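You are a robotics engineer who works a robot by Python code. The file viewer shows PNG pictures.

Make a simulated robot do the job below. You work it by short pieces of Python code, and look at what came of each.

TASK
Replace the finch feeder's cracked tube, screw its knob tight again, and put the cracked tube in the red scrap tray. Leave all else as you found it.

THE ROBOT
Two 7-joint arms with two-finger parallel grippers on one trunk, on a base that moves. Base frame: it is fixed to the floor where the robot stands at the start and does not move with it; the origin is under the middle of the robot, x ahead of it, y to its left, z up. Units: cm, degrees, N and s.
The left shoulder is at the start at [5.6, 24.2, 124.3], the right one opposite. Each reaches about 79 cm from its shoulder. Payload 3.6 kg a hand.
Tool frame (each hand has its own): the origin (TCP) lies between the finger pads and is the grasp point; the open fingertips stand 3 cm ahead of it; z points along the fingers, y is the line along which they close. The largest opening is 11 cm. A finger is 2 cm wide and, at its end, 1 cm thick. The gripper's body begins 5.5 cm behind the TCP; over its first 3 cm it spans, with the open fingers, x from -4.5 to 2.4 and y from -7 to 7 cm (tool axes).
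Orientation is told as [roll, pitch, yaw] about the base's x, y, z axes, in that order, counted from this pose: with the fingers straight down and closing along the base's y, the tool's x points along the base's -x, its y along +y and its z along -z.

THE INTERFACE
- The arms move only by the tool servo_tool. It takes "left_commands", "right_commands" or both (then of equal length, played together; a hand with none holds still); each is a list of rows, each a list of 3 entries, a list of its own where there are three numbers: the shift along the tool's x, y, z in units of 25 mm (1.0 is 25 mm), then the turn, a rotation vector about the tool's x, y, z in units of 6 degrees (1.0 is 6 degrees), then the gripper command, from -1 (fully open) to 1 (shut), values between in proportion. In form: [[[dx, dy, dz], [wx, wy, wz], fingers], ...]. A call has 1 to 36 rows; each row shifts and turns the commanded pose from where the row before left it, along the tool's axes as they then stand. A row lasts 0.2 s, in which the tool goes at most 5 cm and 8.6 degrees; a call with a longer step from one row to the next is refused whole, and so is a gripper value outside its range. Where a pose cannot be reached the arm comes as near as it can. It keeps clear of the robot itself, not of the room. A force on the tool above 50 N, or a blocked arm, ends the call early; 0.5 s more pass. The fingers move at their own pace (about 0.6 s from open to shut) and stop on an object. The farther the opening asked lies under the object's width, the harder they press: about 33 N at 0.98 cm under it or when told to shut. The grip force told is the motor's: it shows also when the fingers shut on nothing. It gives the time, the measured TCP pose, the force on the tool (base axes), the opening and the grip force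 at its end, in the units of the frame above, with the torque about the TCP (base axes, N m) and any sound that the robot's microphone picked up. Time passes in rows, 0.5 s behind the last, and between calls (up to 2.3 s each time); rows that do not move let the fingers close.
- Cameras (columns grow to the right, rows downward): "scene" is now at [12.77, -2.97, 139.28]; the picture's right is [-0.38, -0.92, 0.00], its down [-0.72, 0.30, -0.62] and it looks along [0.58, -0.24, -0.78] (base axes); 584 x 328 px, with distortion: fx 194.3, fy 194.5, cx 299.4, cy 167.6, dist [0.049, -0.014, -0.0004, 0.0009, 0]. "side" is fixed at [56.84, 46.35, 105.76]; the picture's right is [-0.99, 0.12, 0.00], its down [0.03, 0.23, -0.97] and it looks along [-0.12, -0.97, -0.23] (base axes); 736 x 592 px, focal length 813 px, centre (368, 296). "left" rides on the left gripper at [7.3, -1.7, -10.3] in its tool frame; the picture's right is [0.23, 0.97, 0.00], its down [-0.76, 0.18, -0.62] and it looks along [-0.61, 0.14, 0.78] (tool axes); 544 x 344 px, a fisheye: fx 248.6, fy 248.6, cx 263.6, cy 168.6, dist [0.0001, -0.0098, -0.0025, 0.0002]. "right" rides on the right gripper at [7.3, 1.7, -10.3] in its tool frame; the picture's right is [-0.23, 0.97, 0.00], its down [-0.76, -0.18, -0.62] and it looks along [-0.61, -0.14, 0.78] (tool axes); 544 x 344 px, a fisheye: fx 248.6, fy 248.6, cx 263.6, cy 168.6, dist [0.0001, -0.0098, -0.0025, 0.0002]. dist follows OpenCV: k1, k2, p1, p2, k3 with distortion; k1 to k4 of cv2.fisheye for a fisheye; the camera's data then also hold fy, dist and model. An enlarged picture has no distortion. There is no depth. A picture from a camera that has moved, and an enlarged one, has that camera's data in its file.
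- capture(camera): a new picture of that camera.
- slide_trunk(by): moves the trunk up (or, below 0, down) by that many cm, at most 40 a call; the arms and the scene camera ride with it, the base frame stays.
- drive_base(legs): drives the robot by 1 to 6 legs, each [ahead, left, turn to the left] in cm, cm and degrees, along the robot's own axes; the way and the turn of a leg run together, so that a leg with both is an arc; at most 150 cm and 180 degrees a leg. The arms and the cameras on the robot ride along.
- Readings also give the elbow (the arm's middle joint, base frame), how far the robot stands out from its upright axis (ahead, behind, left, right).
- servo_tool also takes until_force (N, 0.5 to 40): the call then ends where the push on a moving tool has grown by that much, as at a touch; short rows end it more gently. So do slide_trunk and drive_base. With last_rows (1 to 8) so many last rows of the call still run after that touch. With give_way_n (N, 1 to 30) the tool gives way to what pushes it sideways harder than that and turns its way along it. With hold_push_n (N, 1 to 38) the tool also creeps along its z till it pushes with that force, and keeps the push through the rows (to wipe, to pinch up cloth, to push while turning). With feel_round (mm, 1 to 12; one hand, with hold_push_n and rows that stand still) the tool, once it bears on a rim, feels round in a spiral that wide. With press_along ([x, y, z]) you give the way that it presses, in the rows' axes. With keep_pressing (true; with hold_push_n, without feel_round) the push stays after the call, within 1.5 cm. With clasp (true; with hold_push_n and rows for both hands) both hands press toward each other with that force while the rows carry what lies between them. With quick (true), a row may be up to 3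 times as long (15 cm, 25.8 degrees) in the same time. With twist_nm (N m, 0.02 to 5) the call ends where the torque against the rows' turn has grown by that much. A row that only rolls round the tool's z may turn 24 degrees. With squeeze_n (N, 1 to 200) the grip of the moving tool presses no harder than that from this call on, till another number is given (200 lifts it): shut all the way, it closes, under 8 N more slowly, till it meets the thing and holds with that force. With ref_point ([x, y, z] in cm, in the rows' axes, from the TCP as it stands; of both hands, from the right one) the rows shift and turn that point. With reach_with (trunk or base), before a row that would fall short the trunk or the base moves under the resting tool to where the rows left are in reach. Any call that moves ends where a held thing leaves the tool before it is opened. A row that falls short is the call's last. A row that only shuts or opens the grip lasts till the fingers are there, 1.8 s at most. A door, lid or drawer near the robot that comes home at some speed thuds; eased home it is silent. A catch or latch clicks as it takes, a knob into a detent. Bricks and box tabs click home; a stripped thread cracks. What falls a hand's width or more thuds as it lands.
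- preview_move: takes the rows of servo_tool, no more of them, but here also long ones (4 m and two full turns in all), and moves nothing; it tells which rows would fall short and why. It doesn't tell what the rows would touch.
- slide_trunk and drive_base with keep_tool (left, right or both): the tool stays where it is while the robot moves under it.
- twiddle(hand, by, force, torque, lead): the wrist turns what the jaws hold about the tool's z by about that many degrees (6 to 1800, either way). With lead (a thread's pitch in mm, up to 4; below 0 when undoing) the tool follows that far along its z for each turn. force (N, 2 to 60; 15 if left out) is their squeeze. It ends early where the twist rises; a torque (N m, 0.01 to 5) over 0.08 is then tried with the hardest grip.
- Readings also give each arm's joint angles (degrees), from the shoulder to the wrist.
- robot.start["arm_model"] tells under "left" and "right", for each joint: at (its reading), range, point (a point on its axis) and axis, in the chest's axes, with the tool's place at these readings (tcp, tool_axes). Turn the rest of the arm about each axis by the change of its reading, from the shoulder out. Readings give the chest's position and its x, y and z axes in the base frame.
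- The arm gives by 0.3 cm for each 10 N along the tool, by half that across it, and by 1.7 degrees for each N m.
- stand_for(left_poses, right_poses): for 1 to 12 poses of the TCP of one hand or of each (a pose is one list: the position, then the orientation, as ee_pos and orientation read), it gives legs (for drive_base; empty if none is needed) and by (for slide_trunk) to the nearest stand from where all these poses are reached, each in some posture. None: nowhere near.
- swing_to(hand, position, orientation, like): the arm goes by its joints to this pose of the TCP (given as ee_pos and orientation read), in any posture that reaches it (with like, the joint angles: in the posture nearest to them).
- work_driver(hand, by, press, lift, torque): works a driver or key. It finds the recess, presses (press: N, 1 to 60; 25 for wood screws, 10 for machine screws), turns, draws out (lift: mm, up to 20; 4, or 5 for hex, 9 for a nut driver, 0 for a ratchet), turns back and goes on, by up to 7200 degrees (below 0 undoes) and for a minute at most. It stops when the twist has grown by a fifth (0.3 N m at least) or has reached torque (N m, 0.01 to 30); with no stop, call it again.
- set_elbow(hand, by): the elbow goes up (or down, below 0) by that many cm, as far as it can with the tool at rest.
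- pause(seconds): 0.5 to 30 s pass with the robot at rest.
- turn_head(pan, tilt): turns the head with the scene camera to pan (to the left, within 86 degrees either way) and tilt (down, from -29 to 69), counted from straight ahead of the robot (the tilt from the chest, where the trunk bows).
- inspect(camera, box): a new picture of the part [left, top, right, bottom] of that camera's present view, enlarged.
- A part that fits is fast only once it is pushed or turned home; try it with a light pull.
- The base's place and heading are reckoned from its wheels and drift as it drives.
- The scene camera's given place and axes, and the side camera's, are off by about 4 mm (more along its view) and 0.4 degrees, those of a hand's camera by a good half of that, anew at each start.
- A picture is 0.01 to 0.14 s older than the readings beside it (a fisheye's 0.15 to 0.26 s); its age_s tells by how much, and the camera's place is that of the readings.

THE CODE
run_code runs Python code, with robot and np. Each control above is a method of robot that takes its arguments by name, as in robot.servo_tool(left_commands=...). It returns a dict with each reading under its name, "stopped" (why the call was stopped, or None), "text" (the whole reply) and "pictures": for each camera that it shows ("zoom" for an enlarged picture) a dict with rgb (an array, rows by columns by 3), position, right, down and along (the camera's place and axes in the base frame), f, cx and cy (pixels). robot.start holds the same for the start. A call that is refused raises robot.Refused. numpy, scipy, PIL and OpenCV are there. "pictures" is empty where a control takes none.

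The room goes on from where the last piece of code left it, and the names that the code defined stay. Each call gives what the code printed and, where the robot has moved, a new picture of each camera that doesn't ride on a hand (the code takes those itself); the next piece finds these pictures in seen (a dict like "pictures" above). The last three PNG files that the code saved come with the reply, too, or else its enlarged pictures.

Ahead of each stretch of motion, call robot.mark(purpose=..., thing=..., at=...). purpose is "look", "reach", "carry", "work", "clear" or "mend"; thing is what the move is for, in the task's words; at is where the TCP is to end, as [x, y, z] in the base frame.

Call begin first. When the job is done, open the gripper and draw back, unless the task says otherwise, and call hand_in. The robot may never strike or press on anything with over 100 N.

Request:
begin()

```text
The code runs in /workdir/runs/start0.
time_s: 0.0
left_ee_pos: [44.04, -3.64, 105.51]
left_orientation: [0.0, 0.0, 0.0]
left_contact_force: [-0.2, 0.1, -0.8]
left_moment: [0.02, 0.01, 0.0]
left_gripper_width: 10.98
left_gripper_force: 0.1
left_joint angles: [93.4, 5.7, -86.6, 87.4, -130.0, 113.7, -135.9]
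left_elbow: [36.75, 24.35, 123.2]
right_ee_pos: [30.52, -38.73, 95.61]
right_orientation: [0.0, 0.0, -0.1]
right_contact_force: [-1.3, -0.1, 0.9]
right_moment: [-0.01, -0.03, -0.02]
right_gripper_width: 11.04
right_gripper_force: 0.1
right_joint angles: [-18.9, 95.5, 0.5, 130.6, -125.5, 81.0, -159.0]
right_elbow: [9.49, -55.38, 125.91]
trunk travel left (down, up): [-35.8, 40.5]
robot x, y, heading: [0.1, -0.2, -0.0]
stands out: [50.0, 27.0, 30.7, 62.2]
chest position: [3.67, 0.0, 124.56]
chest axes: [[0.9949, 0.0, -0.1006], [0.0, 1.0, 0.0002], [0.1006, -0.0002, 0.9949]]
head pan, tilt: [-22.6, 51.4]
at 0 s; pictures: scene, side
```

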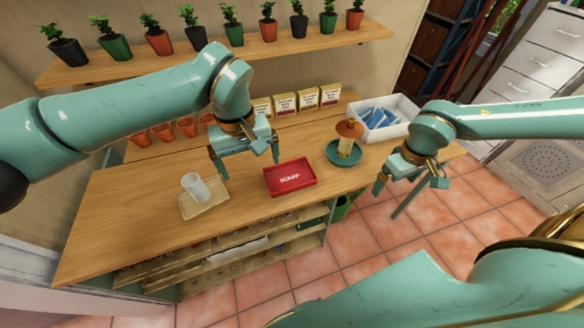

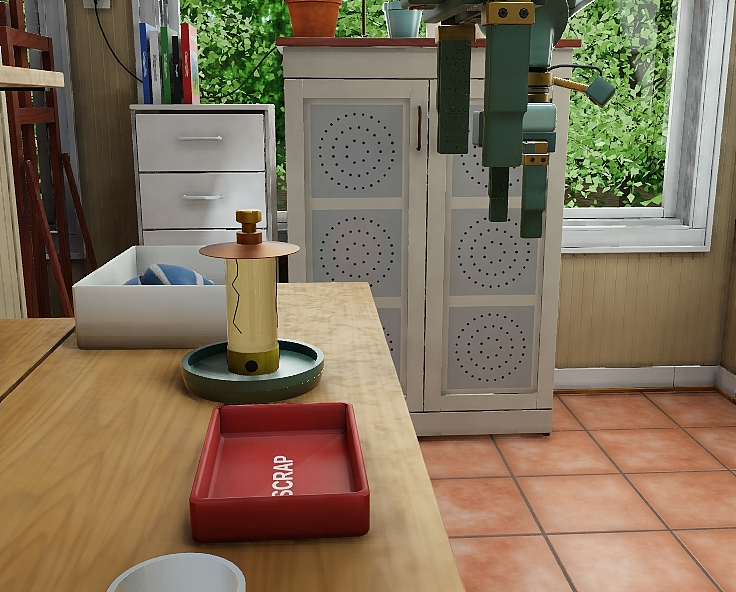

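```python
from PIL import Image
import json
def sv(p,name,scale=1):
    im=Image.fromarray(np.asarray(p['rgb']).astype('uint8'))
    if scale!=1: im=im.resize((int(im.width*scale),int(im.height*scale)),Image.LANCZOS)
    im.save(name)
print(robot.start.keys())
for k,v in robot.start['pictures'].items():
    print(k,{a:b for a,b in v.items() if a!='rgb'})
z1=robot.inspect(camera='side',box=[160,190,340,410])
print(z1['text'])
z2=robot.inspect(camera='scene',box=[310,105,390,175])
z3=robot.inspect(camera='scene',box=[160,160,250,230])
for i,z in enumerate([z1,z2,z3]):
    p=z['pictures']['zoom']; print({a:b for a,b in p.items() if a!='rgb'},p['rgb'].shape)
    sv(p,f'z{i}.png')
```

```text
dict_keys(['stopped', 'text', 'time_s', 'left_ee_pos', 'left_orientation', 'left_contact_force', 'left_moment', 'left_gripper_width', 'left_gripper_force', 'left_joint angles', 'left_elbow', 'right_ee_pos', 'right_orientation', 'right_contact_force', 'right_moment', 'right_gripper_width', 'right_gripper_force', 'right_joint angles', 'right_elbow', 'trunk travel left (down, up)', 'robot x, y, heading', 'stands out', 'chest position', 'chest axes', 'head pan, tilt', 'pictures', 'arm_model'])
scene {'position': array([ 12.77,  -2.97, 139.28]), 'right': array([-0.3849, -0.923 ,  0.    ]), 'down': array([-0.7211,  0.3008, -0.6241]), 'along': array([ 0.5761, -0.2402, -0.7813]), 'f': 194.3, 'cx': 299.4, 'cy': 167.6, 'fy': 194.5, 'dist': array([ 0.049 , -0.014 , -0.0004,  0.0009,  0.    ]), 'model': 'radial', 'age_s': 0.041}
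right {'position': array([ 23.37, -36.93, 105.86]), 'right': array([ 0.2266,  0.974 , -0.0015]), 'down': array([ 0.7625, -0.1764,  0.6224]), 'along': array([ 0.6059, -0.1422, -0.7827]), 'f': 248.6, 'cx': 263.6, 'cy': 168.6, 'fy': 248.6, 'dist': array([ 0.0001, -0.0098, -0.0025,  0.0002]), 'model': 'fisheye', 'age_s': 0.215}
left {'position': array([ 36.86,  -5.33, 115.69]), 'right': array([-2.271e-01,  9.739e-01,  6.000e-04]), 'down': array([0.7615, 0.1772, 0.6234]), 'along': array([ 0.6071,  0.142 , -0.7819]), 'f': 248.6, 'cx': 263.6, 'cy': 168.6, 'fy': 248.6, 'dist': array([ 0.0001, -0.0098, -0.0025,  0.0002]), 'model': 'fisheye', 'age_s': 0.239}
side {'position': array([ 56.84,  46.35, 105.76]), 'right': array([-0.9925,  0.1222,  0.    ]), 'down': array([ 0.028 ,  0.227 , -0.9735]), 'along': array([-0.119 , -0.9662, -0.2287]), 'f': 813.3, 'cx': 368.0, 'cy': 296.0, 'age_s': 0.124}
2.69 times; it has an f, cx and cy of its own
{'position': array([ 56.84,  46.35, 105.76]), 'right': array([-0.9925,  0.1222,  0.    ]), 'down': array([ 0.028 ,  0.227 , -0.9735]), 'along': array([-0.119 , -0.9662, -0.2287]), 'f': 2188.4, 'cx': 685.5, 'cy': 285.2, 'age_s': 0.124} (592, 736, 3)
{'position': array([ 12.77,  -2.97, 139.28]), 'right': array([-0.3849, -0.923 ,  0.    ]), 'down': array([-0.7211,  0.3008, -0.6241]), 'along': array([ 0.5761, -0.2402, -0.7813]), 'f': 914.4, 'cx': 56.3, 'cy': 292.5, 'age_s': 0.041} (327, 584, 3)
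{'position': array([ 12.77,  -2.97, 139.28]), 'right': array([-0.3849, -0.923 ,  0.    ]), 'down': array([-0.7211,  0.3008, -0.6241]), 'along': array([ 0.5761, -0.2402, -0.7813]), 'f': 915.5, 'cx': 729.7, 'cy': 35.4, 'age_s': 0.041} (327, 584, 3)
at 0 s; pictures: z0.png, z1.png, z2.png
```

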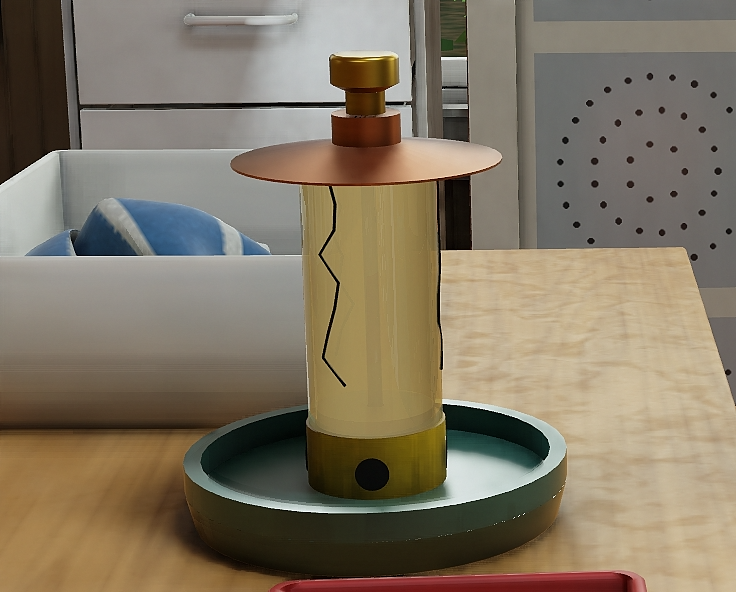

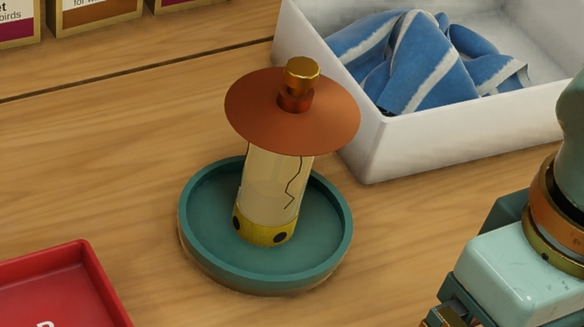

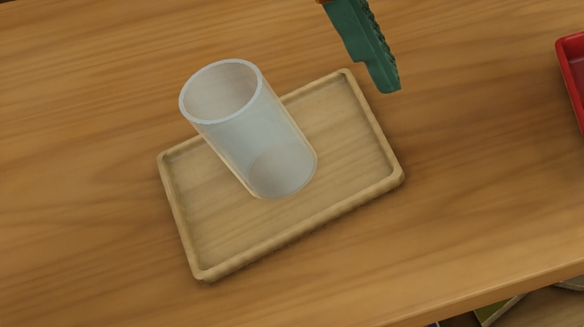

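```python
Z={}
Z['side_feeder']=z1['pictures']['zoom'];Z['scene_feeder']=z2['pictures']['zoom'];Z['scene_new']=z3['pictures']['zoom']
S0=robot.start['pictures']
sv(S0['left'],'l.png',2); sv(S0['right'],'r.png',2)
Z['side_knob']=robot.inspect(camera='side',box=[190,195,312,293])['pictures']['zoom']
sv(Z['side_knob'],'k.png')
print(robot.start['arm_model'])
```

```text
{'left': {'at': [93.37, 5.71, -86.65, 87.35, -129.99, 113.74, -135.92], 'range': [[-66.0, 170.0], [-23.0, 147.0], [-147.0, 147.0], [2.0, 144.0], [-164.0, 164.0], [-164.0, 164.0], [-172.0, 172.0]], 'point': [[1.94, 17.39, 0.02], [1.94, 24.2, 0.02], [11.24, 25.13, 0.57], [33.21, 24.41, 2.04], [37.4, 15.73, 2.82], [40.17, -3.61, 4.14], [40.73, -3.62, -1.33]], 'axis': [[0.0, -1.0, 0.0002], [-0.0592, 0.0002, 0.9982], [-0.9933, -0.0996, -0.0589], [0.0649, -0.0584, -0.9962], [-0.1416, 0.9877, -0.0672], [0.5485, 0.623, 0.5578], [-0.1008, 0.0008, 0.9949]], 'slides': [False, False, False, False, False, False, False], 'tcp': [42.09, -3.63, -14.77], 'tool_axes': [[-0.9949, -0.0008, -0.1008], [-0.0007, 1.0, -0.0009], [0.1008, -0.0008, -0.9949]]}, 'right': {'at': [-18.85, 95.47, 0.47, 130.58, -125.55, 81.04, -158.99], 'range': [[-66.0, 170.0], [-23.0, 147.0], [-147.0, 147.0], [2.0, 144.0], [-164.0, 164.0], [-164.0, 164.0], [-172.0, 172.0]], 'point': [[1.94, -17.34, 0.03], [1.94, -24.14, 0.03], [2.23, -33.46, 0.87], [5.67, -55.2, 1.93], [14.0, -51.43, -1.21], [27.72, -38.74, -7.05], [28.27, -38.74, -12.52]], 'axis': [[0.0, -1.0, 0.0002], [-0.9465, 0.0001, 0.3228], [0.0308, -0.9954, 0.0905], [0.3135, 0.0956, 0.9448], [0.7008, 0.6481, -0.2981], [-0.2588, 0.8084, -0.5288], [0.1004, 0.0, -0.995]], 'slides': [False, False, False, False, False, False, False], 'tcp': [29.63, -38.74, -25.96], 'tool_axes': [[-0.995, -0.0001, -0.1004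], [-0.0001, 1.0, 0.0], [0.1004, 0.0, -0.995]]}}
at 0 s; pictures: l.png, r.png, k.png
```

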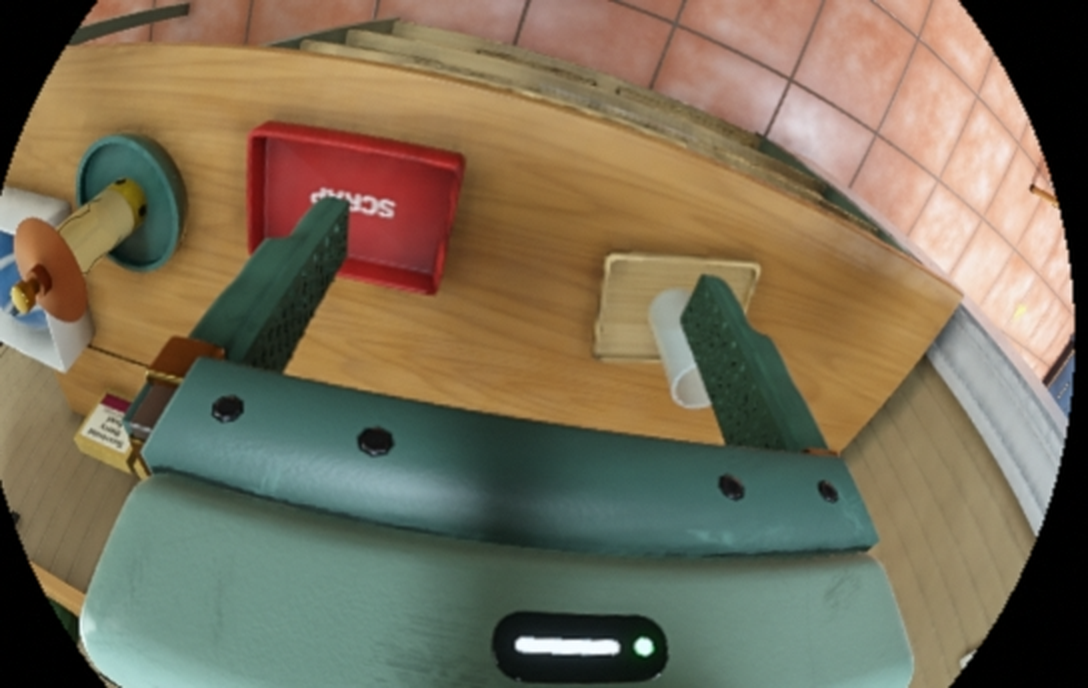

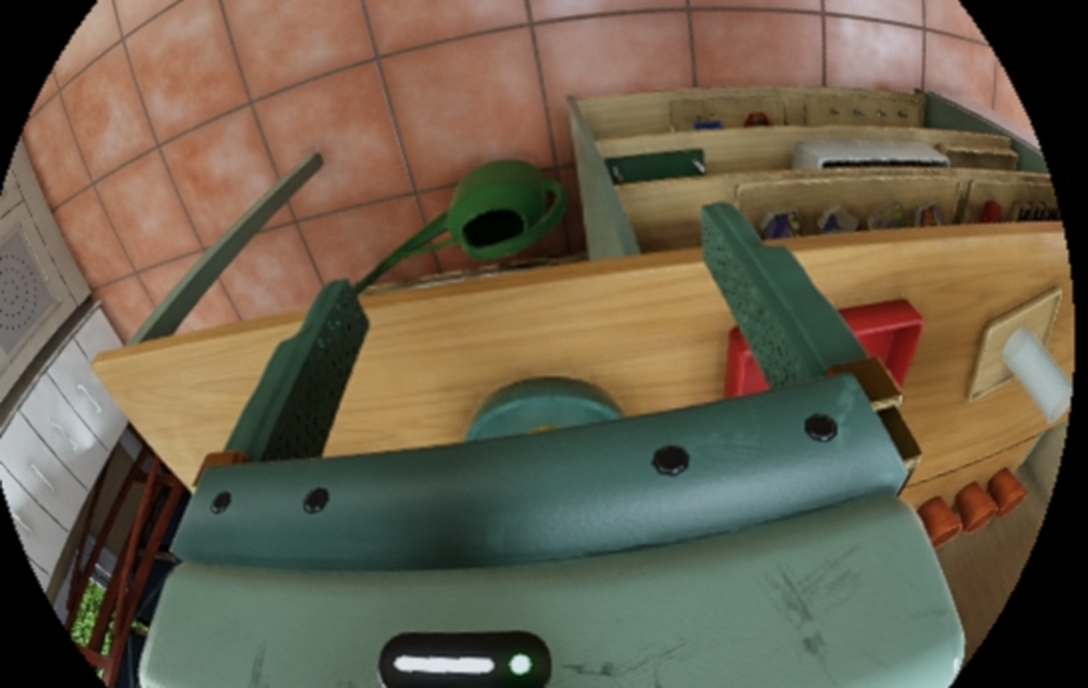

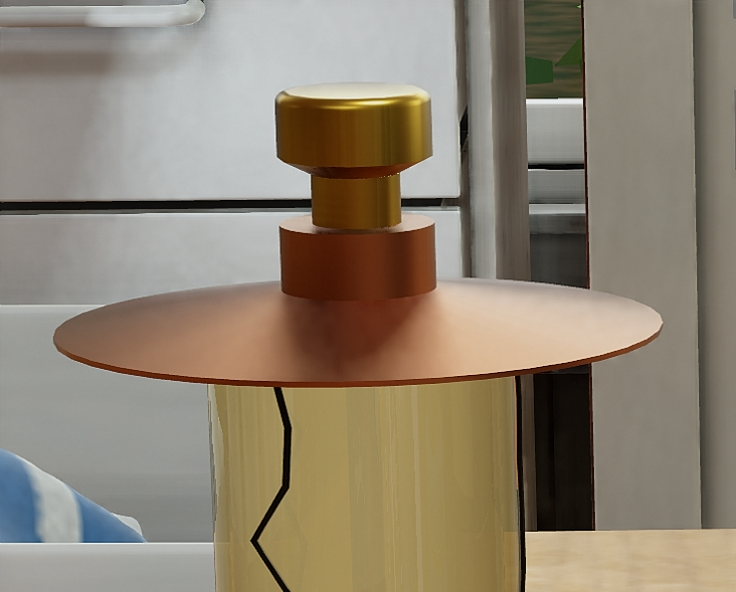

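```python
import cv2
from scipy.spatial.transform import Rotation as R
from scipy.optimize import least_squares
np.set_printoptions(precision=2,suppress=True)
def ray(p,u,v):
    f=p['f'];fy=p.get('fy',f)
    K=np.array([[f,0,p['cx']],[0,fy,p['cy']],[0,0,1.]])
    m=p.get('model')
    if m=='fisheye':
        x,y=cv2.fisheye.undistortPoints(np.array([[[u,v]]],float),K,np.array(p['dist'],float))[0,0]
    elif m=='radial':
        x,y=cv2.undistortPoints(np.array([[[u,v]]],float),K,np.array(p['dist'],float))[0,0]
    else: x,y=(u-p['cx'])/f,(v-p['cy'])/fy
    d=x*np.array(p['right'])+y*np.array(p['down'])+np.array(p['along'])
    return np.array(p['position'],float),d/np.linalg.norm(d)
def proj(p,P):
    P=np.atleast_2d(np.array(P,float))-np.array(p['position'])
    M=np.array([p['right'],p['down'],p['along']])
    c=P@M.T
    f=p['f'];fy=p.get('fy',f)
    K=np.array([[f,0,p['cx']],[0,fy,p['cy']],[0,0,1.]])
    m=p.get('model')
    if m=='fisheye':
        o=cv2.fisheye.projectPoints(c.reshape(-1,1,3),np.zeros(3),np.zeros(3),K,np.array(p['dist'],float))[0].reshape(-1,2)
    elif m=='radial':
        o=cv2.projectPoints(c.reshape(-1,1,3),np.zeros(3),np.zeros(3),K,np.array(p['dist'],float))[0].reshape(-1,2)
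    else: o=np.c_[c[:,0]/c[:,2]*f+p['cx'],c[:,1]/c[:,2]*fy+p['cy']]
    return o
def tri(*obs):
    A=np.zeros((3,3));b=np.zeros(3);rs=[]
    for p,u,v in obs:
        o,d=ray(p,u,v);M=np.eye(3)-np.outer(d,d);A+=M;b+=M@o;rs.append((o,d))
    X=np.linalg.solve(A,b)
    return X,[round(float(np.linalg.norm(np.cross(X-o,d))),2) for o,d in rs]
def onz(p,u,v,z):
    o,d=ray(p,u,v);return o+d*(z-o[2])/d[2]
sf,cf,sk=Z['side_feeder'],Z['scene_feeder'],Z['side_knob']
print('knob top',tri((sk,353,91),(cf,302,67)))
print('roof rim centre',tri((sk,358,331),(cf,293,111)))
print('dish rim centre',tri((sf,375.5,455),(cf,266,216)))
print('red tray corners', tri((S0['side'],192,498),(S0['scene'],263,168)),tri((S0['side'],369,492),(S0['scene'],271,194)),tri((S0['side'],353,403),(S0['scene'],318,180)),tri((S0['side'],213,406),(S0['scene'],305,156)))
Z['scene_tray']=robot.inspect(camera='scene',box=[245,140,340,210])['pictures']['zoom']
Z['side_base']=robot.inspect(camera='side',box=[175,300,335,415])['pictures']['zoom']
Z['side_new']=robot.inspect(camera='side',box=[80,470,270,592])['pictures']['zoom']
sv(Z['scene_tray'],'a.png',2);sv(Z['side_base'],'b.png');sv(Z['side_new'],'c.png')
```

```text
knob top (array([ 58.98, -42.94,  94.65]), [0.04, 0.04])
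roof rim centre (array([ 59.02, -43.2 ,  90.19]), [0.01, 0.01])
dish rim centre (array([ 59.09, -43.31,  77.57]), [0.06, 0.06])
red tray corners (array([62.89, -8.14, 78.46]), [0.1, 0.1]) (array([50.21, -7.48, 78.46]), [0.09, 0.09]) (array([ 49.39, -25.93,  78.3 ]), [0.02, 0.02]) (array([ 62.44, -26.23,  78.48]), [0.01, 0.01])
at 0 s; pictures: a.png, b.png, c.png
```

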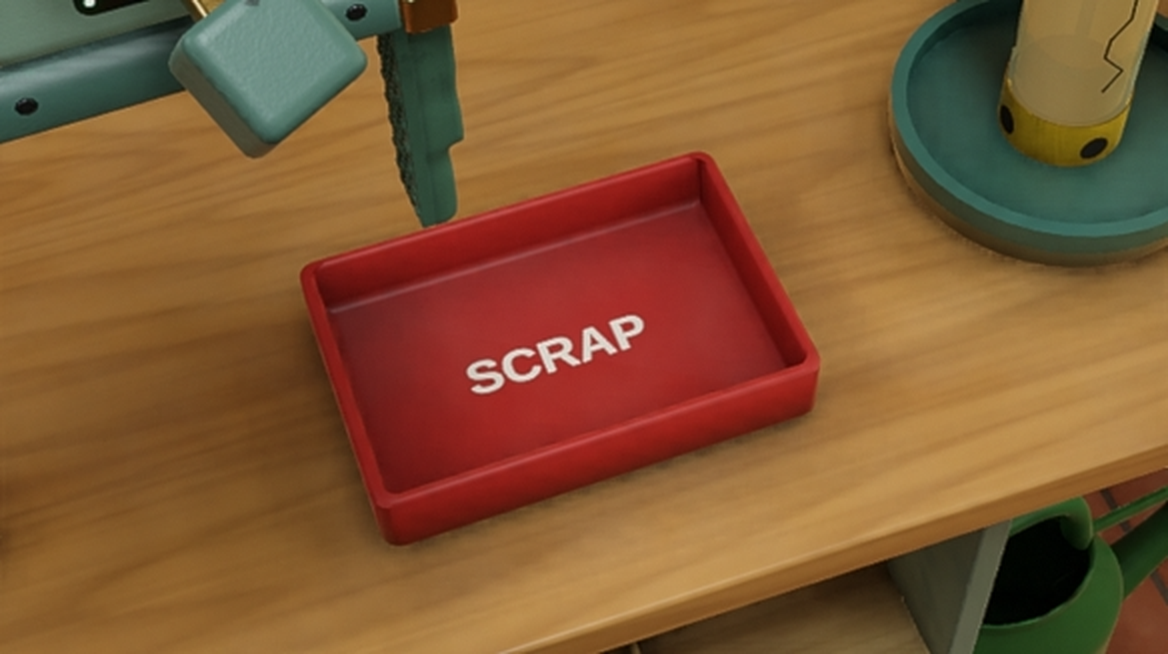

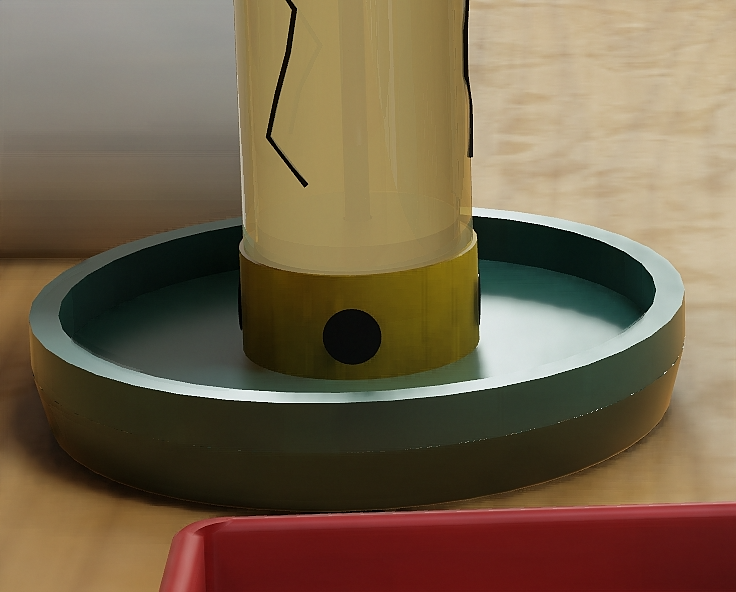

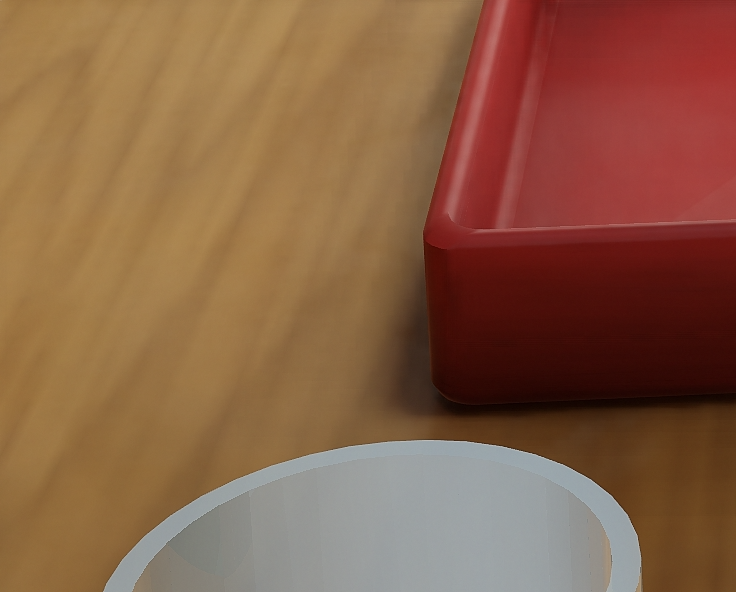

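```python
AX=np.array([59.02,-43.2])
def prof(p,u,v,ax=None):
    ax=AX if ax is None else ax
    o,d=ray(p,u,v);t=np.dot(ax-o[:2],d[:2])/np.dot(d[:2],d[:2]);P=o+t*d
    n=np.array([-d[1],d[0]]);n/=np.linalg.norm(n)
    return round(float(np.dot(P[:2]-ax,n)),2),round(float(P[2]),2)
for n,p,pts in [('knob top',sk,[(275,97),(431,94),(353,91)]),('knob head bottom',sk,[(276,158),(432,155)]),('neck',sk,[(312,178),(401,175),(313,223),(401,221)]),('collar top',sk,[(279,225),(436,221)]),('collar bot',sk,[(281,291),(437,287)]),('roof rim',sk,[(53,340),(663,322)]),('tube',sk,[(208,390),(526,390)]),('tube low',Z['side_base'],[(241,200),(472,200)]),('socket top',Z['side_base'],[(238,246),(477,238)]),('socket bot',Z['side_base'],[(243,345),(480,338)]),('dish rim',Z['side_base'],[(29,318),(686,291)]),('dish rim in',Z['side_base'],[(59,314),(656,290)]),('rod',Z['side_base'],[(342,100),(369,100),(358,220)])]:
    print(n,[prof(p,*q) for q in pts])
ct=Z['scene_tray']
print('tray bottom corners', tri((S0['side'],367,535),(ct,392/2,544/2)))
cn=Z['scene_new']
def fitcircle(obs,x0,fix={}):
    names=['x','y','z','r']
    free=[n for n in names if n not in fix]
    def un(x):
        d=dict(fix);d.update(zip(free,x));return d
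    def res(x):
        c=un(x);out=[]
        th=np.linspace(0,2*np.pi,1440)
        P=np.c_[c['x']+c['r']*np.cos(th),c['y']+c['r']*np.sin(th),np.full_like(th,c['z'])]
        for p,pts in obs:
            uv=proj(p,P);dist=np.linalg.norm(P.mean(0)-p['position'])
            for q in pts:
                i=np.argmin(np.linalg.norm(uv-q,axis=1));t=uv[(i+1)%1439]-uv[i-1];t/=np.linalg.norm(t)+1e-9
                e=np.array(q)-uv[i]
                out.append((t[0]*e[1]-t[1]*e[0])*dist/p['f'])
        return np.array(out)
    s=least_squares(res,[x0[names.index(n)] for n in free],diff_step=1e-4)
    return {k:round(float(v),2) for k,v in un(s.x).items()},round(float(np.abs(s.fun).max()),3)
print('new top',fitcircle([(cn,[(179,101),(262,80),(231,58.5),(207,124),(195,71),(245,111)]),(Z['side_new'],[(105,590),(200,498),(300,458),(430,439),(540,457),(615,502),(641,570)])],[60,12,87,2.6]))
print('new bottom',[onz(cn,282,166,z) for z in (75,75.5,76)])
print('dish bottom front',[onz(Z['side_base'],360,507,z) for z in (74.5,75,75.5)])
print('white box', tri((S0['side'],73,287),(S0['scene'],348,105)))
print('white box corner', [onz(cf,388,118,z) for z in (82,83,84)], onz(cf,364,183,75.2))
print('table edge',onz(S0['side'],465,590,75.2),onz(S0['side'],370,283,75.2),onz(S0['scene'],300,206,75.2),onz(S0['scene'],468,152,75.2))
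print('gap', onz(S0['side'],0,400,75.2),onz(S0['side'],74,331,75.2))
print('shelf', onz(S0['scene'],300,42,105),onz(S0['scene'],300,42,110),tri((S0['side'],63,72),(S0['scene'],394,31)))
```

```text
knob top [(1.34, 94.51), (-1.46, 94.51), (-0.06, 94.59)]
knob head bottom [(1.36, 93.4), (-1.44, 93.4)]
neck [(0.73, 93.02), (-0.87, 93.04), (0.74, 92.2), (-0.85, 92.2)]
collar top [(1.35, 92.18), (-1.48, 92.19)]
collar bot [(1.36, 90.96), (-1.46, 90.97)]
roof rim [(5.47, 90.22), (-5.57, 90.27)]
tube [(2.74, 89.18), (-3.03, 89.02)]
tube low [(2.77, 80.36), (-2.85, 80.12)]
socket top [(2.89, 79.19), (-2.95, 79.14)]
socket bot [(2.87, 76.64), (-2.96, 76.54)]
dish rim [(7.97, 77.77), (-8.1, 77.73)]
dish rim in [(7.25, 77.8), (-7.35, 77.75)]
rod [(0.24, 82.77), (-0.41, 82.74), (-0.05, 79.7)]
tray bottom corners (array([50.4 , -7.53, 75.03]), [0.14, 0.14])
new top ({'x': 61.03, 'y': 15.83, 'z': 86.37, 'r': 2.82}, 0.12)
new bottom [array([61.62, 15.8 , 75.  ]), array([61.24, 15.65, 75.5 ]), array([60.86, 15.5 , 76.  ])]
dish bottom front [array([ 59.  , -37.09,  74.5 ]), array([ 58.97, -35.75,  75.  ]), array([ 58.93, -34.42,  75.5 ])]
white box (array([ 81.39, -57.44,  83.3 ]), [0.17, 0.17])
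white box corner [array([ 62.43, -57.67,  82.  ]), array([ 61.56, -56.72,  83.  ]), array([ 60.69, -55.76,  84.  ])] [ 61.1  -56.19  75.2 ]
table edge [44.88  0.58 75.2 ] [ 39.36 -92.66  75.2 ] [ 43.44 -15.99  75.2 ] [ 39.69 -93.99  75.2 ]
gap [ 85.71 -39.52  75.2 ] [ 84.06 -66.66  75.2 ]
shelf [104.58 -41.51 105.  ] [ 91.19 -35.89 110.  ] (array([ 84.53, -74.47, 110.34]), [0.17, 0.17])
at 0 s; pictures: none, as the robot has not moved
```

```python
sc=S0['scene'];rc=S0['right'];lc=S0['left']
print('can', tri((rc,494/2,226/2),(sc,343,200)), [onz(rc,505/2,160/2,z) for z in (0,5)], onz(sc,338,223,0))
print('shelf unit corner',onz(rc,570/2,97/2,0),onz(sc,321,246,0))
print('leg',onz(rc,318/2,157/2,0),onz(sc,392,218,0))
print('drawers',onz(sc,485,162,0),onz(sc,560,215,0),onz(S0['side'],548,436,0))
R0=np.diag([-1.,1,-1])
def Rof(o): return R.from_euler('xyz',o,degrees=True).as_matrix()@R0
def Oof(M): return R.from_matrix(M@R0.T).as_euler('xyz',degrees=True)
def side_or(tilt,az): # tilt below level, camera below
    return [0,-(90-tilt),az]
print(Rof(side_or(35,-50)))
LP=[[58,-42,79.5]+side_or(35,-50),[59,-43.2,87]+side_or(35,-50),[59,-43.2,104]+side_or(35,-50),[56,-17,83]+side_or(35,-20),[61,15.8,83]+side_or(35,15),[61,15.8,95]+side_or(35,15)]
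RP=[[59,-43.2,95.5,0,0,0],[59,-43.2,102,0,0,0],[50,-60,78.5,0,0,0],[50,-62,100,0,0,0]]
r=robot.stand_for(left_poses=LP,right_poses=RP);print(r['text'])
Z['scene_knob']=robot.inspect(camera='scene',box=[330,108,372,142])['pictures']['zoom'];sv(Z['scene_knob'],'a.png',2)
sv(robot.inspect(camera='side',box=[400,0,640,250])['pictures']['zoom'],'b.png')
sv(robot.inspect(camera='scene',box=[350,90,480,210])['pictures']['zoom'],'c.png',2)
```

```text
can (array([ 56.48, -50.17,  33.62]), [0.49, 0.49]) [array([ 55.84, -49.65,   0.  ]), array([ 54.31, -49.05,   5.  ])] [ 55.78 -51.99   0.  ]
shelf unit corner [ 44.89 -32.93   0.  ] [ 45.91 -32.9    0.  ]
leg [ 42.83 -91.08   0.  ] [ 43.97 -91.35   0.  ]
drawers [  56.59 -203.66    0.  ] [  -0.15 -206.23    0.  ] [ -32.26 -193.87    0.  ]
[[-0.37  0.77  0.53]
 [ 0.44  0.64 -0.63]
 [-0.82  0.   -0.57]]
legs: [[15.0, -22.5, 0.0]]
by: -10.0
at 0 s; pictures: scene, side, a.png, b.png, c.png
```

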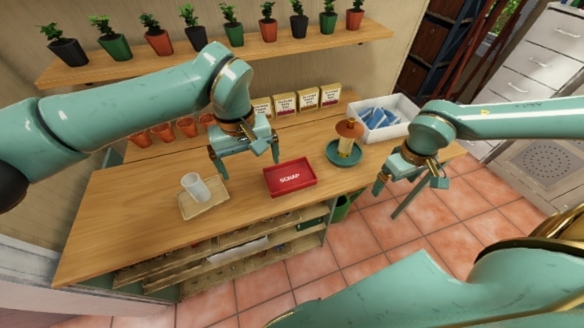

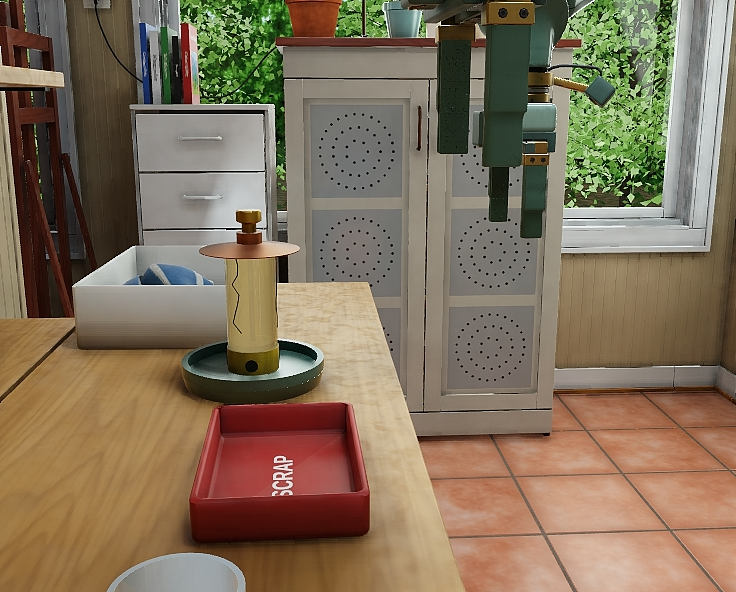

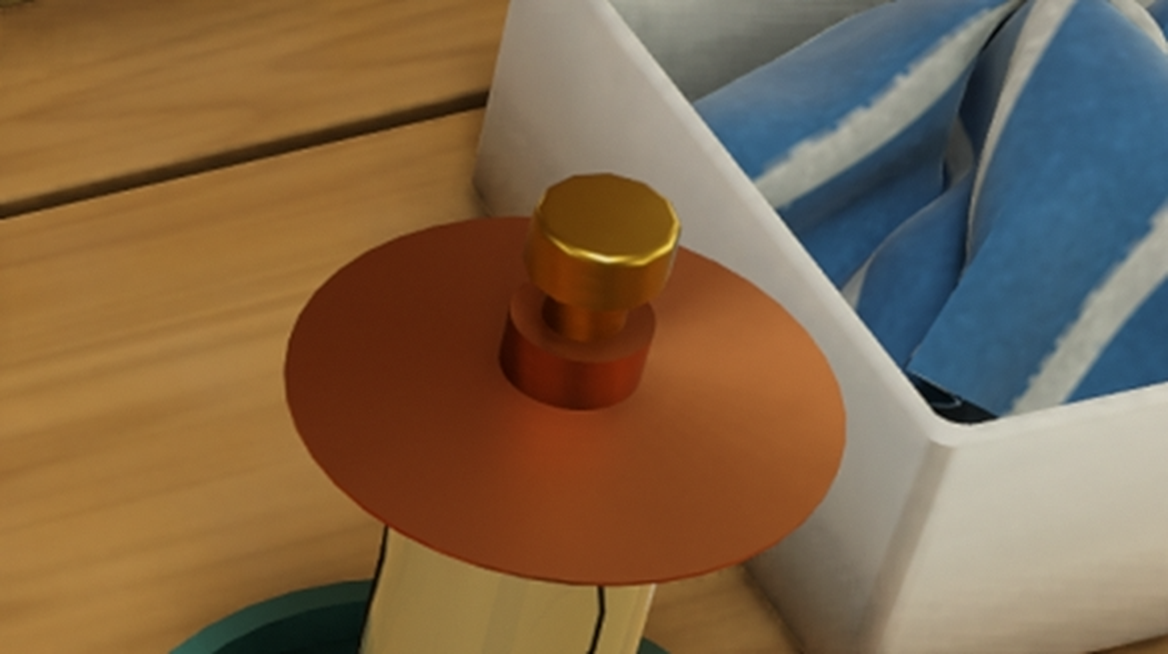

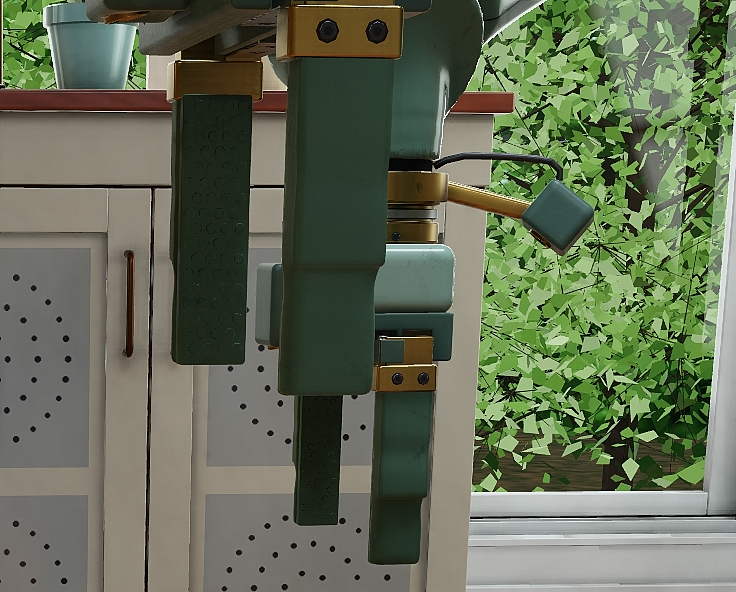

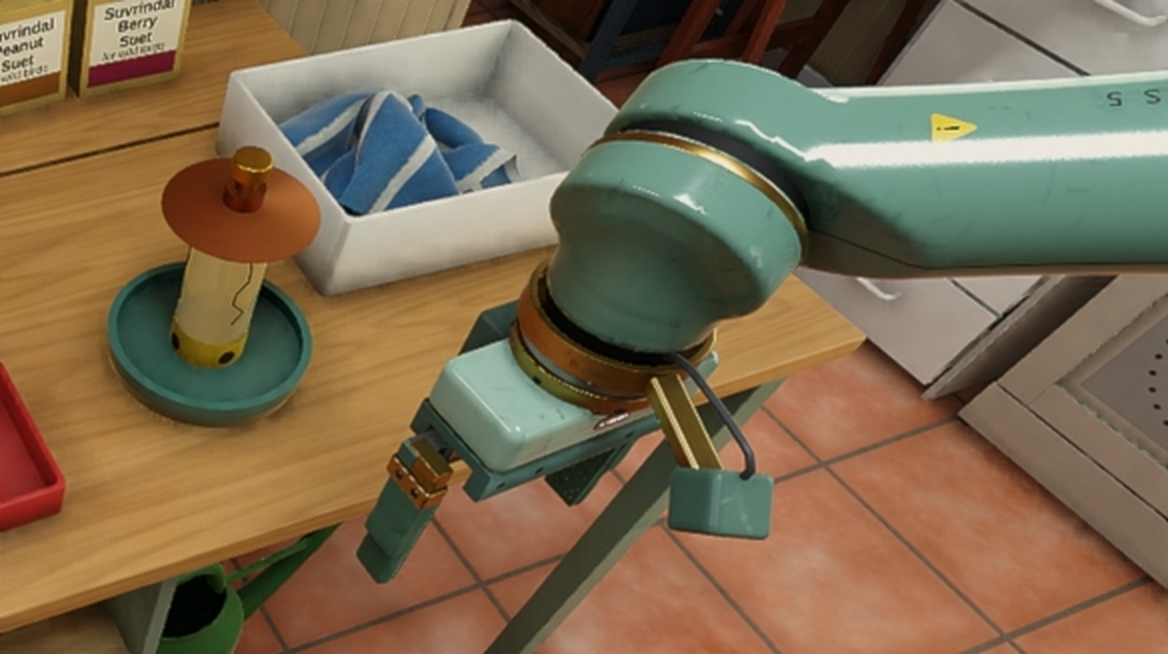

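```python
AM=robot.start['arm_model']
def fk(h,q,full=False):
    m=AM[h];Rm=np.eye(3);t=np.zeros(3);pts=[]
    for i in range(7):
        a=np.array(m['axis'][i]);a=a/np.linalg.norm(a);p=np.array(m['point'][i])
        pts.append(Rm@p+t)
        Ri=R.from_rotvec(a*np.radians(q[i]-m['at'][i])).as_matrix()
        t=t+Rm@(p-Ri@p);Rm=Rm@Ri
    P=Rm@np.array(m['tcp'])+t;M=Rm@np.array(m['tool_axes']).T
    return (P,M,pts) if full else (P,M)
def ik(h,P,M,cp,cA,q0,w=0.002):
    Pc=cA@(np.array(P)-cp);Mc=cA@M;rg=np.array(AM[h]['range'])
    def res(q):
        p,m=fk(h,q)
        return np.r_[p-Pc,R.from_matrix(m@Mc.T).as_rotvec()*30,w*(q-q0)]
    s=least_squares(res,np.clip(q0,rg[:,0]+1,rg[:,1]-1),bounds=(rg[:,0],rg[:,1]))
    e=fk(h,s.x,True)[2][3]
    return s.x.round(0),round(float(np.linalg.norm(s.fun[:6])),2),(cA.T@e+cp).round(0)
st=robot.start
cp0=np.array(st['chest position']);cA=np.array(st['chest axes'])
for h in ('left','right'):
    p,m=fk(h,st[h+'_joint angles']);print(cA.T@p+cp0,(cA.T@m).round(2).tolist())
for base in [(8,-33,-6),(8,-28,-8),(5,-35,-8)]:
    print(base)
    cp=cp0+base
    for h,PP in (('left',LP),('right',RP)):
        q=np.array(st[h+'_joint angles'])
        for P in PP:
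            q,e,el=ik(h,P[:3],Rof(P[3:]),cp,cA,q);print(' ',h,P,q,e,el)
hz=robot.inspect(camera='side',box=[400,0,640,250])['pictures']['zoom'];Z['side_hands']=hz
def ony(p,u,v,y):
    o,d=ray(p,u,v);return o+d*(y-o[1])/d[1]
print('cam box',[ony(hz,u,v,-35)-st['right_ee_pos'] for u,v in [(595,212),(563,254),(555,180),(522,222)]])
print('right near tip',ony(hz,394,563,-38.73+6.5),'far tip',ony(hz,316,524,-38.73-5.5))
print('left near tip',ony(hz,326,395,-3.64+6.5),'far tip',ony(hz,208,364,-3.64-5.5))
```

```text
[ 44.06  -3.66 105.68] [[-1.0, 0.0, 0.0], [0.0, 1.0, -0.0], [-0.0, -0.0, -1.0]]
[ 30.52 -38.72  95.74] [[-1.0, -0.0, -0.0], [-0.0, 1.0, 0.0], [0.0, 0.0, -1.0]]
(8, -33, -6)
  left [58, -42, 79.5, 0, -55, -50] [  44.   11.  -70.   80. -164.   38. -172.] 1.11 [34. -5. 94.]
  left [59, -43.2, 87, 0, -55, -50] [  61.   14.  -83.   89. -164.   45. -154.] 0.89 [ 39.  -4. 101.]
  left [59, -43.2, 104, 0, -55, -50] [  80.   16.  -79.  103. -155.   65. -155.] 0.0 [ 43.  -3. 111.]
  left [56, -17, 83, 0, -55, -20] [  16.   40.  -34.  110. -164.   46. -172.] 5.34 [20. 10. 94.]
  left [61, 15.8, 83, 0, -55, 15] [   7.   42.    1.   91. -164.   45. -172.] 2.1 [17. 12. 95.]
  left [61, 15.8, 95, 0, -55, 15] [  21.   74.  -26.  106. -164.   53. -137.] 0.76 [ 19.  21. 110.]
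  right [59, -43.2, 95.5, 0, 0, 0] [ -66.  147.   62.  102. -100.   75. -138.] 6.21 [ 40. -72. 126.]
  right [59, -43.2, 102, 0, 0, 0] [ -66.  147.   71.   99. -103.   89. -144.] 4.84 [ 40. -72. 126.]
  right [50, -60, 78.5, 0, 0, 0] [ -66.  147.   22.  107.  -98.   34. -124.] 2.39 [ 40. -73. 124.]
  right [50, -62, 100, 0, 0, 0] [ -34.  138.   24.  116.  -82.   63. -152.] 0.0 [ 31. -77. 135.]
(8, -28, -8)
  left [58, -42, 79.5, 0, -55, -50] [  52.    5.  -78.   75. -164.   38. -163.] 1.81 [37. -4. 95.]
  left [59, -43.2, 87, 0, -55, -50] [  76.    5.  -98.   83. -164.   42. -134.] 0.74 [ 43.  -4. 105.]
  left [59, -43.2, 104, 0, -55, -50] [  95.    7.  -92.   95. -148.   56. -140.] 0.0 [ 45.  -3. 116.]
  left [56, -17, 83, 0, -55, -20] [  22.   37.  -39.  111. -164.   51. -172.] 7.47 [23. 14. 92.]
  left [61, 15.8, 83, 0, -55, 15] [   8.   47.   -6.   97. -164.   49. -165.] 4.48 [17. 19. 95.]
  left [61, 15.8, 95, 0, -55, 15] [  85.   79.  -95.  112. -164.   56. -121.] 1.96 [ 22.  26. 115.]
  right [59, -43.2, 95.5, 0, 0, 0] [ -66.  147.   62.   97. -100.   82. -146.] 2.34 [ 40. -67. 124.]
  right [59, -43.2, 102, 0, 0, 0] [ -66.  147.   73.   93. -105.   97. -153.] 1.2 [ 40. -67. 124.]
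  right [50, -60, 78.5, 0, 0, 0] [ -66.  141.   22.  104.  -95.   38. -137.] 0.0 [ 38. -71. 122.]
  right [50, -62, 100, 0, 0, 0] [ -28.  133.   19.  114.  -82.   69. -163.] 0.0 [ 28. -75. 133.]
(5, -35, -8)
  left [58, -42, 79.5, 0, -55, -50] [  56.   15.  -83.   81. -164.   34. -154.] 0.0 [35. -5. 97.]
  left [59, -43.2, 87, 0, -55, -50] [  65.   16.  -83.   88. -160.   43. -156.] 0.0 [ 37.  -5. 101.]
  left [59, -43.2, 104, 0, -55, -50] [  84.   18.  -78.   99. -147.   61. -160.] 0.0 [ 41.  -4. 111.]
  left [56, -17, 83, 0, -55, -20] [  21.   41.  -35.  109. -164.   49. -172.] 3.8 [19.  8. 93.]
  left [61, 15.8, 83, 0, -55, 15] [  17.   50.  -13.   86. -164.   43. -160.] 1.01 [17. 13. 97.]
  left [61, 15.8, 95, 0, -55, 15] [  22.   61.  -12.  100. -163.   62. -159.] 0.0 [ 18.  16. 102.]
  right [59, -43.2, 95.5, 0, 0, 0] [ -66.  147.   65.   99.  -99.   77. -141.] 8.46 [ 37. -74. 124.]
  right [59, -43.2, 102, 0, 0, 0] [ -66.  147.   74.   96. -103.   90. -146.] 7.45 [ 37. -74. 124.]
  right [50, -60, 78.5, 0, 0, 0] [ -66.  147.   28.  104.  -94.   41. -132.] 2.68 [ 37. -75. 122.]
  right [50, -62, 100, 0, 0, 0] [ -38.  141.   32.  109.  -81.   69. -155.] 0.0 [ 30. -78. 133.]
cam box [array([-9.02,  3.73, 11.67]), array([-7.71,  3.73,  9.92]), array([-7.14,  3.73, 12.99]), array([-5.79,  3.73, 11.25])]
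right near tip [ 30.6  -32.23  92.72] far tip [ 30.6  -44.23  92.72]
left near tip [ 44.12   2.86 102.48] far tip [ 44.16  -9.14 102.5 ]
at 0 s; pictures: 014_zoom.png
```

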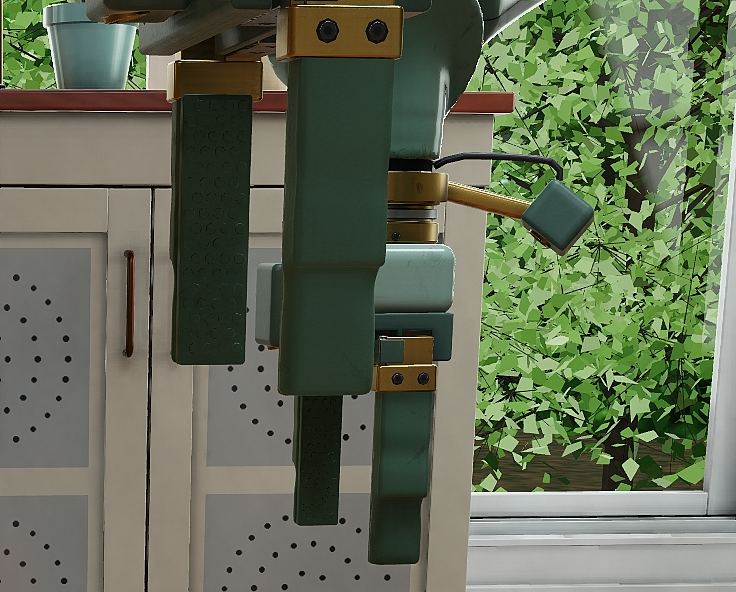

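```python
def ikm(h,P,M,cp,cA,q0):
    Pc=cA@(np.array(P)-cp);Mc=cA@M;rg=np.array(AM[h]['range']);mid=rg.mean(1);hw=(rg[:,1]-rg[:,0])/2
    def res(q):
        p,m=fk(h,q)
        return np.r_[p-Pc,R.from_matrix(m@Mc.T).as_rotvec()*30,0.3*((q-mid)/hw)**4,0.0005*(q-q0)]
    s=least_squares(res,np.clip(q0,rg[:,0]+1,rg[:,1]-1),bounds=(rg[:,0],rg[:,1]))
    e=fk(h,s.x,True)[2][3]
    return s.x.round(0),round(float(np.linalg.norm(s.fun[:6])),2),(cA.T@e+cp).round(0)
for base in [(6,-33,-6),(7,-33,0)]:
    print(base);cp=cp0+base
    for tilt in (35,40):
        q=np.array(st['left_joint angles'])
        for P in [[58,-42,79.5]+side_or(tilt,-60),[59,-43.2,87]+side_or(tilt,-60),[59,-43.2,104]+side_or(tilt,-60),[56,-17,83]+side_or(tilt,-50),[61,15.8,83]+side_or(tilt,-15),[61,15.8,95]+side_or(tilt,-15)]:
            q,e,el=ikm('left',P[:3],Rof(P[3:]),cp,cA,q);print('  L',P,q,e,el)
    for q in ([60,35,-70,90,-130,90,-130],[60,35,-70,90,-20,-90,0],[60,35,70,90,130,-90,0],[60,35,70,90,20,90,0]):
        q=np.array(q,float)
        for P in [[59,-43.2,95.5,0,0,0],[50,-58,78.5,0,0,0]]:
            q,e,el=ikm('right',P[:3],Rof(P[3:]),cp,cA,q);print('  R',P,q,e,el)
```

```text
(6, -33, -6)
  L [58, -42, 79.5, 0, -55, -60] [  67.   12. -101.   73. -151.   17. -147.] 0.01 [ 39.  -5. 103.]
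  L [59, -43.2, 87, 0, -55, -60] [  79.   12. -105.   82. -147.   22. -142.] 0.01 [ 41.  -5. 109.]
  L [59, -43.2, 104, 0, -55, -60] [ 110.   13. -115.   95. -125.   22. -134.] 0.0 [ 42.  -4. 125.]
  L [56, -17, 83, 0, -55, -50] [  66.   53.  -98.  102. -148.   12. -151.] 0.01 [ 30.  14. 108.]
  L [61, 15.8, 83, 0, -55, -15] [  76.   69. -113.   76. -133.  -11. -134.] 0.0 [ 24.  19. 113.]
  L [61, 15.8, 95, 0, -55, -15] [ 120.   74. -147.   89. -164.   -5.  -99.] 1.41 [ 22.  21. 120.]
  L [58, -42, 79.5, 0, -50, -60] [  74.    9. -110.   73. -146.   18. -143.] 0.01 [ 40.  -6. 106.]
  L [59, -43.2, 87, 0, -50, -60] [  86.    9. -114.   81. -139.   21. -139.] 0.0 [ 42.  -7. 112.]
  L [59, -43.2, 104, 0, -50, -60] [ 115.   10. -119.   93. -109.   22. -145.] 0.01 [ 41.  -6. 127.]
  L [56, -17, 83, 0, -50, -50] [  75.   52. -107.  103. -146.   16. -149.] 0.0 [ 31.  14. 110.]
  L [61, 15.8, 83, 0, -50, -15] [  90.   67. -130.   76. -136.   -9. -124.] 0.01 [ 26.  19. 115.]
  L [61, 15.8, 95, 0, -50, -15] [ 118.   72. -147.   88. -164.   -5.  -97.] 3.39 [ 23.  20. 120.]
  R [59, -43.2, 95.5, 0, 0, 0] [ 103.   20. -108.   81. -107.   90. -149.] 0.0 [ 42. -65. 121.]
  R [50, -58, 78.5, 0, 0, 0] [  84.   45. -113.   98. -124.   71. -141.] 0.0 [ 35. -78. 112.]
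  R [59, -43.2, 95.5, 0, 0, 0] [  52.  -23.    4.   75.   52. -164.   77.] 3.14 [ 34. -45. 100.]
  R [50, -58, 78.5, 0, 0, 0] [  51.   46.  -67.   98.   89. -100.   79.] 0.0 [ 29. -78. 102.]
  R [59, -43.2, 95.5, 0, 0, 0] [  88.   22.  -85.   81.  118. -110.   94.] 0.0 [ 41. -66. 115.]
  R [50, -58, 78.5, 0, 0, 0] [ 58.  47. -78.  98.  91. -94.  79.] 0.0 [ 30. -78. 105.]
  R [59, -43.2, 95.5, 0, 0, 0] [107. -23. 147.  40.  14.  92. 151.] 8.28 [ 41. -46. 122.]
  R [50, -58, 78.5, 0, 0, 0] [104. -23. 147.  94.  71.  45. 105.] 2.46 [ 41. -46. 120.]
(7, -33, 0)
  L [58, -42, 79.5, 0, -55, -60] [  59.    8. -100.   62. -150.    9. -151.] 0.01 [ 37.  -7. 105.]
  L [59, -43.2, 87, 0, -55, -60] [  69.   11. -101.   75. -151.   19. -146.] 0.01 [ 40.  -6. 110.]
  L [59, -43.2, 104, 0, -55, -60] [  97.   15. -109.   95. -140.   28. -135.] 0.0 [ 43.  -3. 124.]
  L [56, -17, 83, 0, -55, -50] [  54.   49.  -91.   94. -149.    7. -154.] 0.01 [ 29.  13. 109.]
  L [61, 15.8, 83, 0, -55, -15] [  60.   64. -101.   66. -129.  -16. -138.] 0.0 [ 26.  18. 114.]
  L [61, 15.8, 95, 0, -55, -15] [ 102.   75. -135.   87. -139.   -6. -126.] 0.02 [ 23.  21. 123.]
  L [58, -42, 79.5, 0, -50, -60] [  65.    6. -108.   63. -147.   12. -147.] 0.01 [ 39.  -8. 107.]
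  L [59, -43.2, 87, 0, -50, -60] [  76.    8. -110.   74. -145.   20. -142.] 0.01 [ 42.  -7. 113.]
  L [59, -43.2, 104, 0, -50, -60] [ 105.   11. -116.   93. -129.   25. -136.] 0.0 [ 44.  -5. 128.]
  L [56, -17, 83, 0, -50, -50] [  61.   49.  -99.   95. -149.   12. -152.] 0.01 [ 31.  13. 111.]
  L [61, 15.8, 83, 0, -50, -15] [  70.   63. -114.   67. -132.  -13. -132.] 0.0 [ 27.  18. 116.]
  L [61, 15.8, 95, 0, -50, -15] [ 112.   71. -147.   86. -164.   -5.  -97.] 0.09 [ 24.  20. 125.]
  R [59, -43.2, 95.5, 0, 0, 0] [  96.   20. -109.   81. -111.   84. -144.] 0.0 [ 43. -65. 124.]
  R [50, -58, 78.5, 0, 0, 0] [  76.   42. -114.   92. -126.   64. -139.] 0.0 [ 36. -76. 115.]
  R [59, -43.2, 95.5, 0, 0, 0] [  80.   22.  -85.   81.  109. -106.   92.] 0.0 [ 42. -66. 117.]
  R [50, -58, 78.5, 0, 0, 0] [ 49.  44. -74.  92.  82. -88.  74.] 0.0 [ 30. -77. 107.]
  R [59, -43.2, 95.5, 0, 0, 0] [  79.   22.  -83.   81.  109. -107.   92.] 0.0 [ 41. -66. 116.]
  R [50, -58, 78.5, 0, 0, 0] [ 49.  44. -73.  92.  82. -88.  74.] 0.0 [ 30. -77. 107.]
  R [59, -43.2, 95.5, 0, 0, 0] [101. -23. 147.  40.  18.  84. 154.] 8.4 [ 42. -46. 124.]
  R [50, -58, 78.5, 0, 0, 0] [ 95. -23. 147.  89.  80.  39. 104.] 1.43 [ 42. -46. 121.]
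at 0 s; pictures: none, as the robot has not moved
```

```python
from PIL import ImageDraw
def zoom_at(cam,P,half,pic=None):
    if pic is None: pic=robot.capture(camera=cam)['pictures'][cam]
    u,v=proj(pic,P)[0];H,W=pic['rgb'].shape[:2];hv=half*H/W
    u=np.clip(u,half,W-half);v=np.clip(v,hv,H-hv)
    return robot.inspect(camera=cam,box=[int(u-half),int(v-hv),int(u+half),int(v+hv)])['pictures']['zoom']
def circ(c,r,n=90):
    th=np.linspace(0,2*np.pi,n);return np.c_[c[0]+r*np.cos(th),c[1]+r*np.sin(th),np.full(n,c[2])]
def over(p,lines,name,s=2,gamma=1.0,dots=True):
    a=(255*(np.asarray(p['rgb'])/255.)**gamma).astype('uint8')
    im=Image.fromarray(a);im=im.resize((int(im.width*s),int(im.height*s)),Image.LANCZOS);d=ImageDraw.Draw(im)
    for L in lines:
        uv=proj(p,L)*s
        for u,v in uv: d.ellipse([u-1,v-1,u+1,v+1],fill=(255,0,255))
    if name: im.save(name)
    return im
def seg(a,b,n=12): return np.linspace(a,b,n)
def fingers(r,h):
    P=np.array(r[h+'_ee_pos']);M=Rof(r[h+'_orientation']);w=r[h+'_gripper_width']/2;L=[]
    for s in (1,-1):
        c=[np.array(x)*[1,s,1] for x in [(1,w,0),(1,w,3),(-1,w,3),(-1,w,0)]]
        for i in range(3): L.append(seg(c[i],c[i+1])@M.T+P)
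    return L
ims=[]
for h in ('right','left'):
    P=np.array(st[h+'_ee_pos']);M=Rof(st[h+'_orientation'])
    for s in (1,-1):
        z=zoom_at(h,P+M@[0,5.5*s,2],45);Z[f'{h}_f{s}']=z
        ims.append(over(z,fingers(st,h),None,1.5,0.6))
def grid(ims,name,cols=2):
    w=max(i.width for i in ims);h=max(i.height for i in ims);rows=(len(ims)+cols-1)//cols
    G=Image.new('RGB',(w*cols,h*rows))
    for k,i in enumerate(ims): G.paste(i,((k%cols)*w,(k//cols)*h))
    G.save(name)
grid(ims[:2],'a.png');grid(ims[2:],'b.png');print(ims[0].size)
Z['scene_new2']=zoom_at('scene',[61,15.8,81],40)
over(Z['scene_new2'],[circ([61.03,15.83,86.37],2.82,40),circ([61.03,15.83,75.4],2.82,40)],'c.png')
```

```text
(816, 816)
at 0 s; pictures: a.png, b.png, c.png
```

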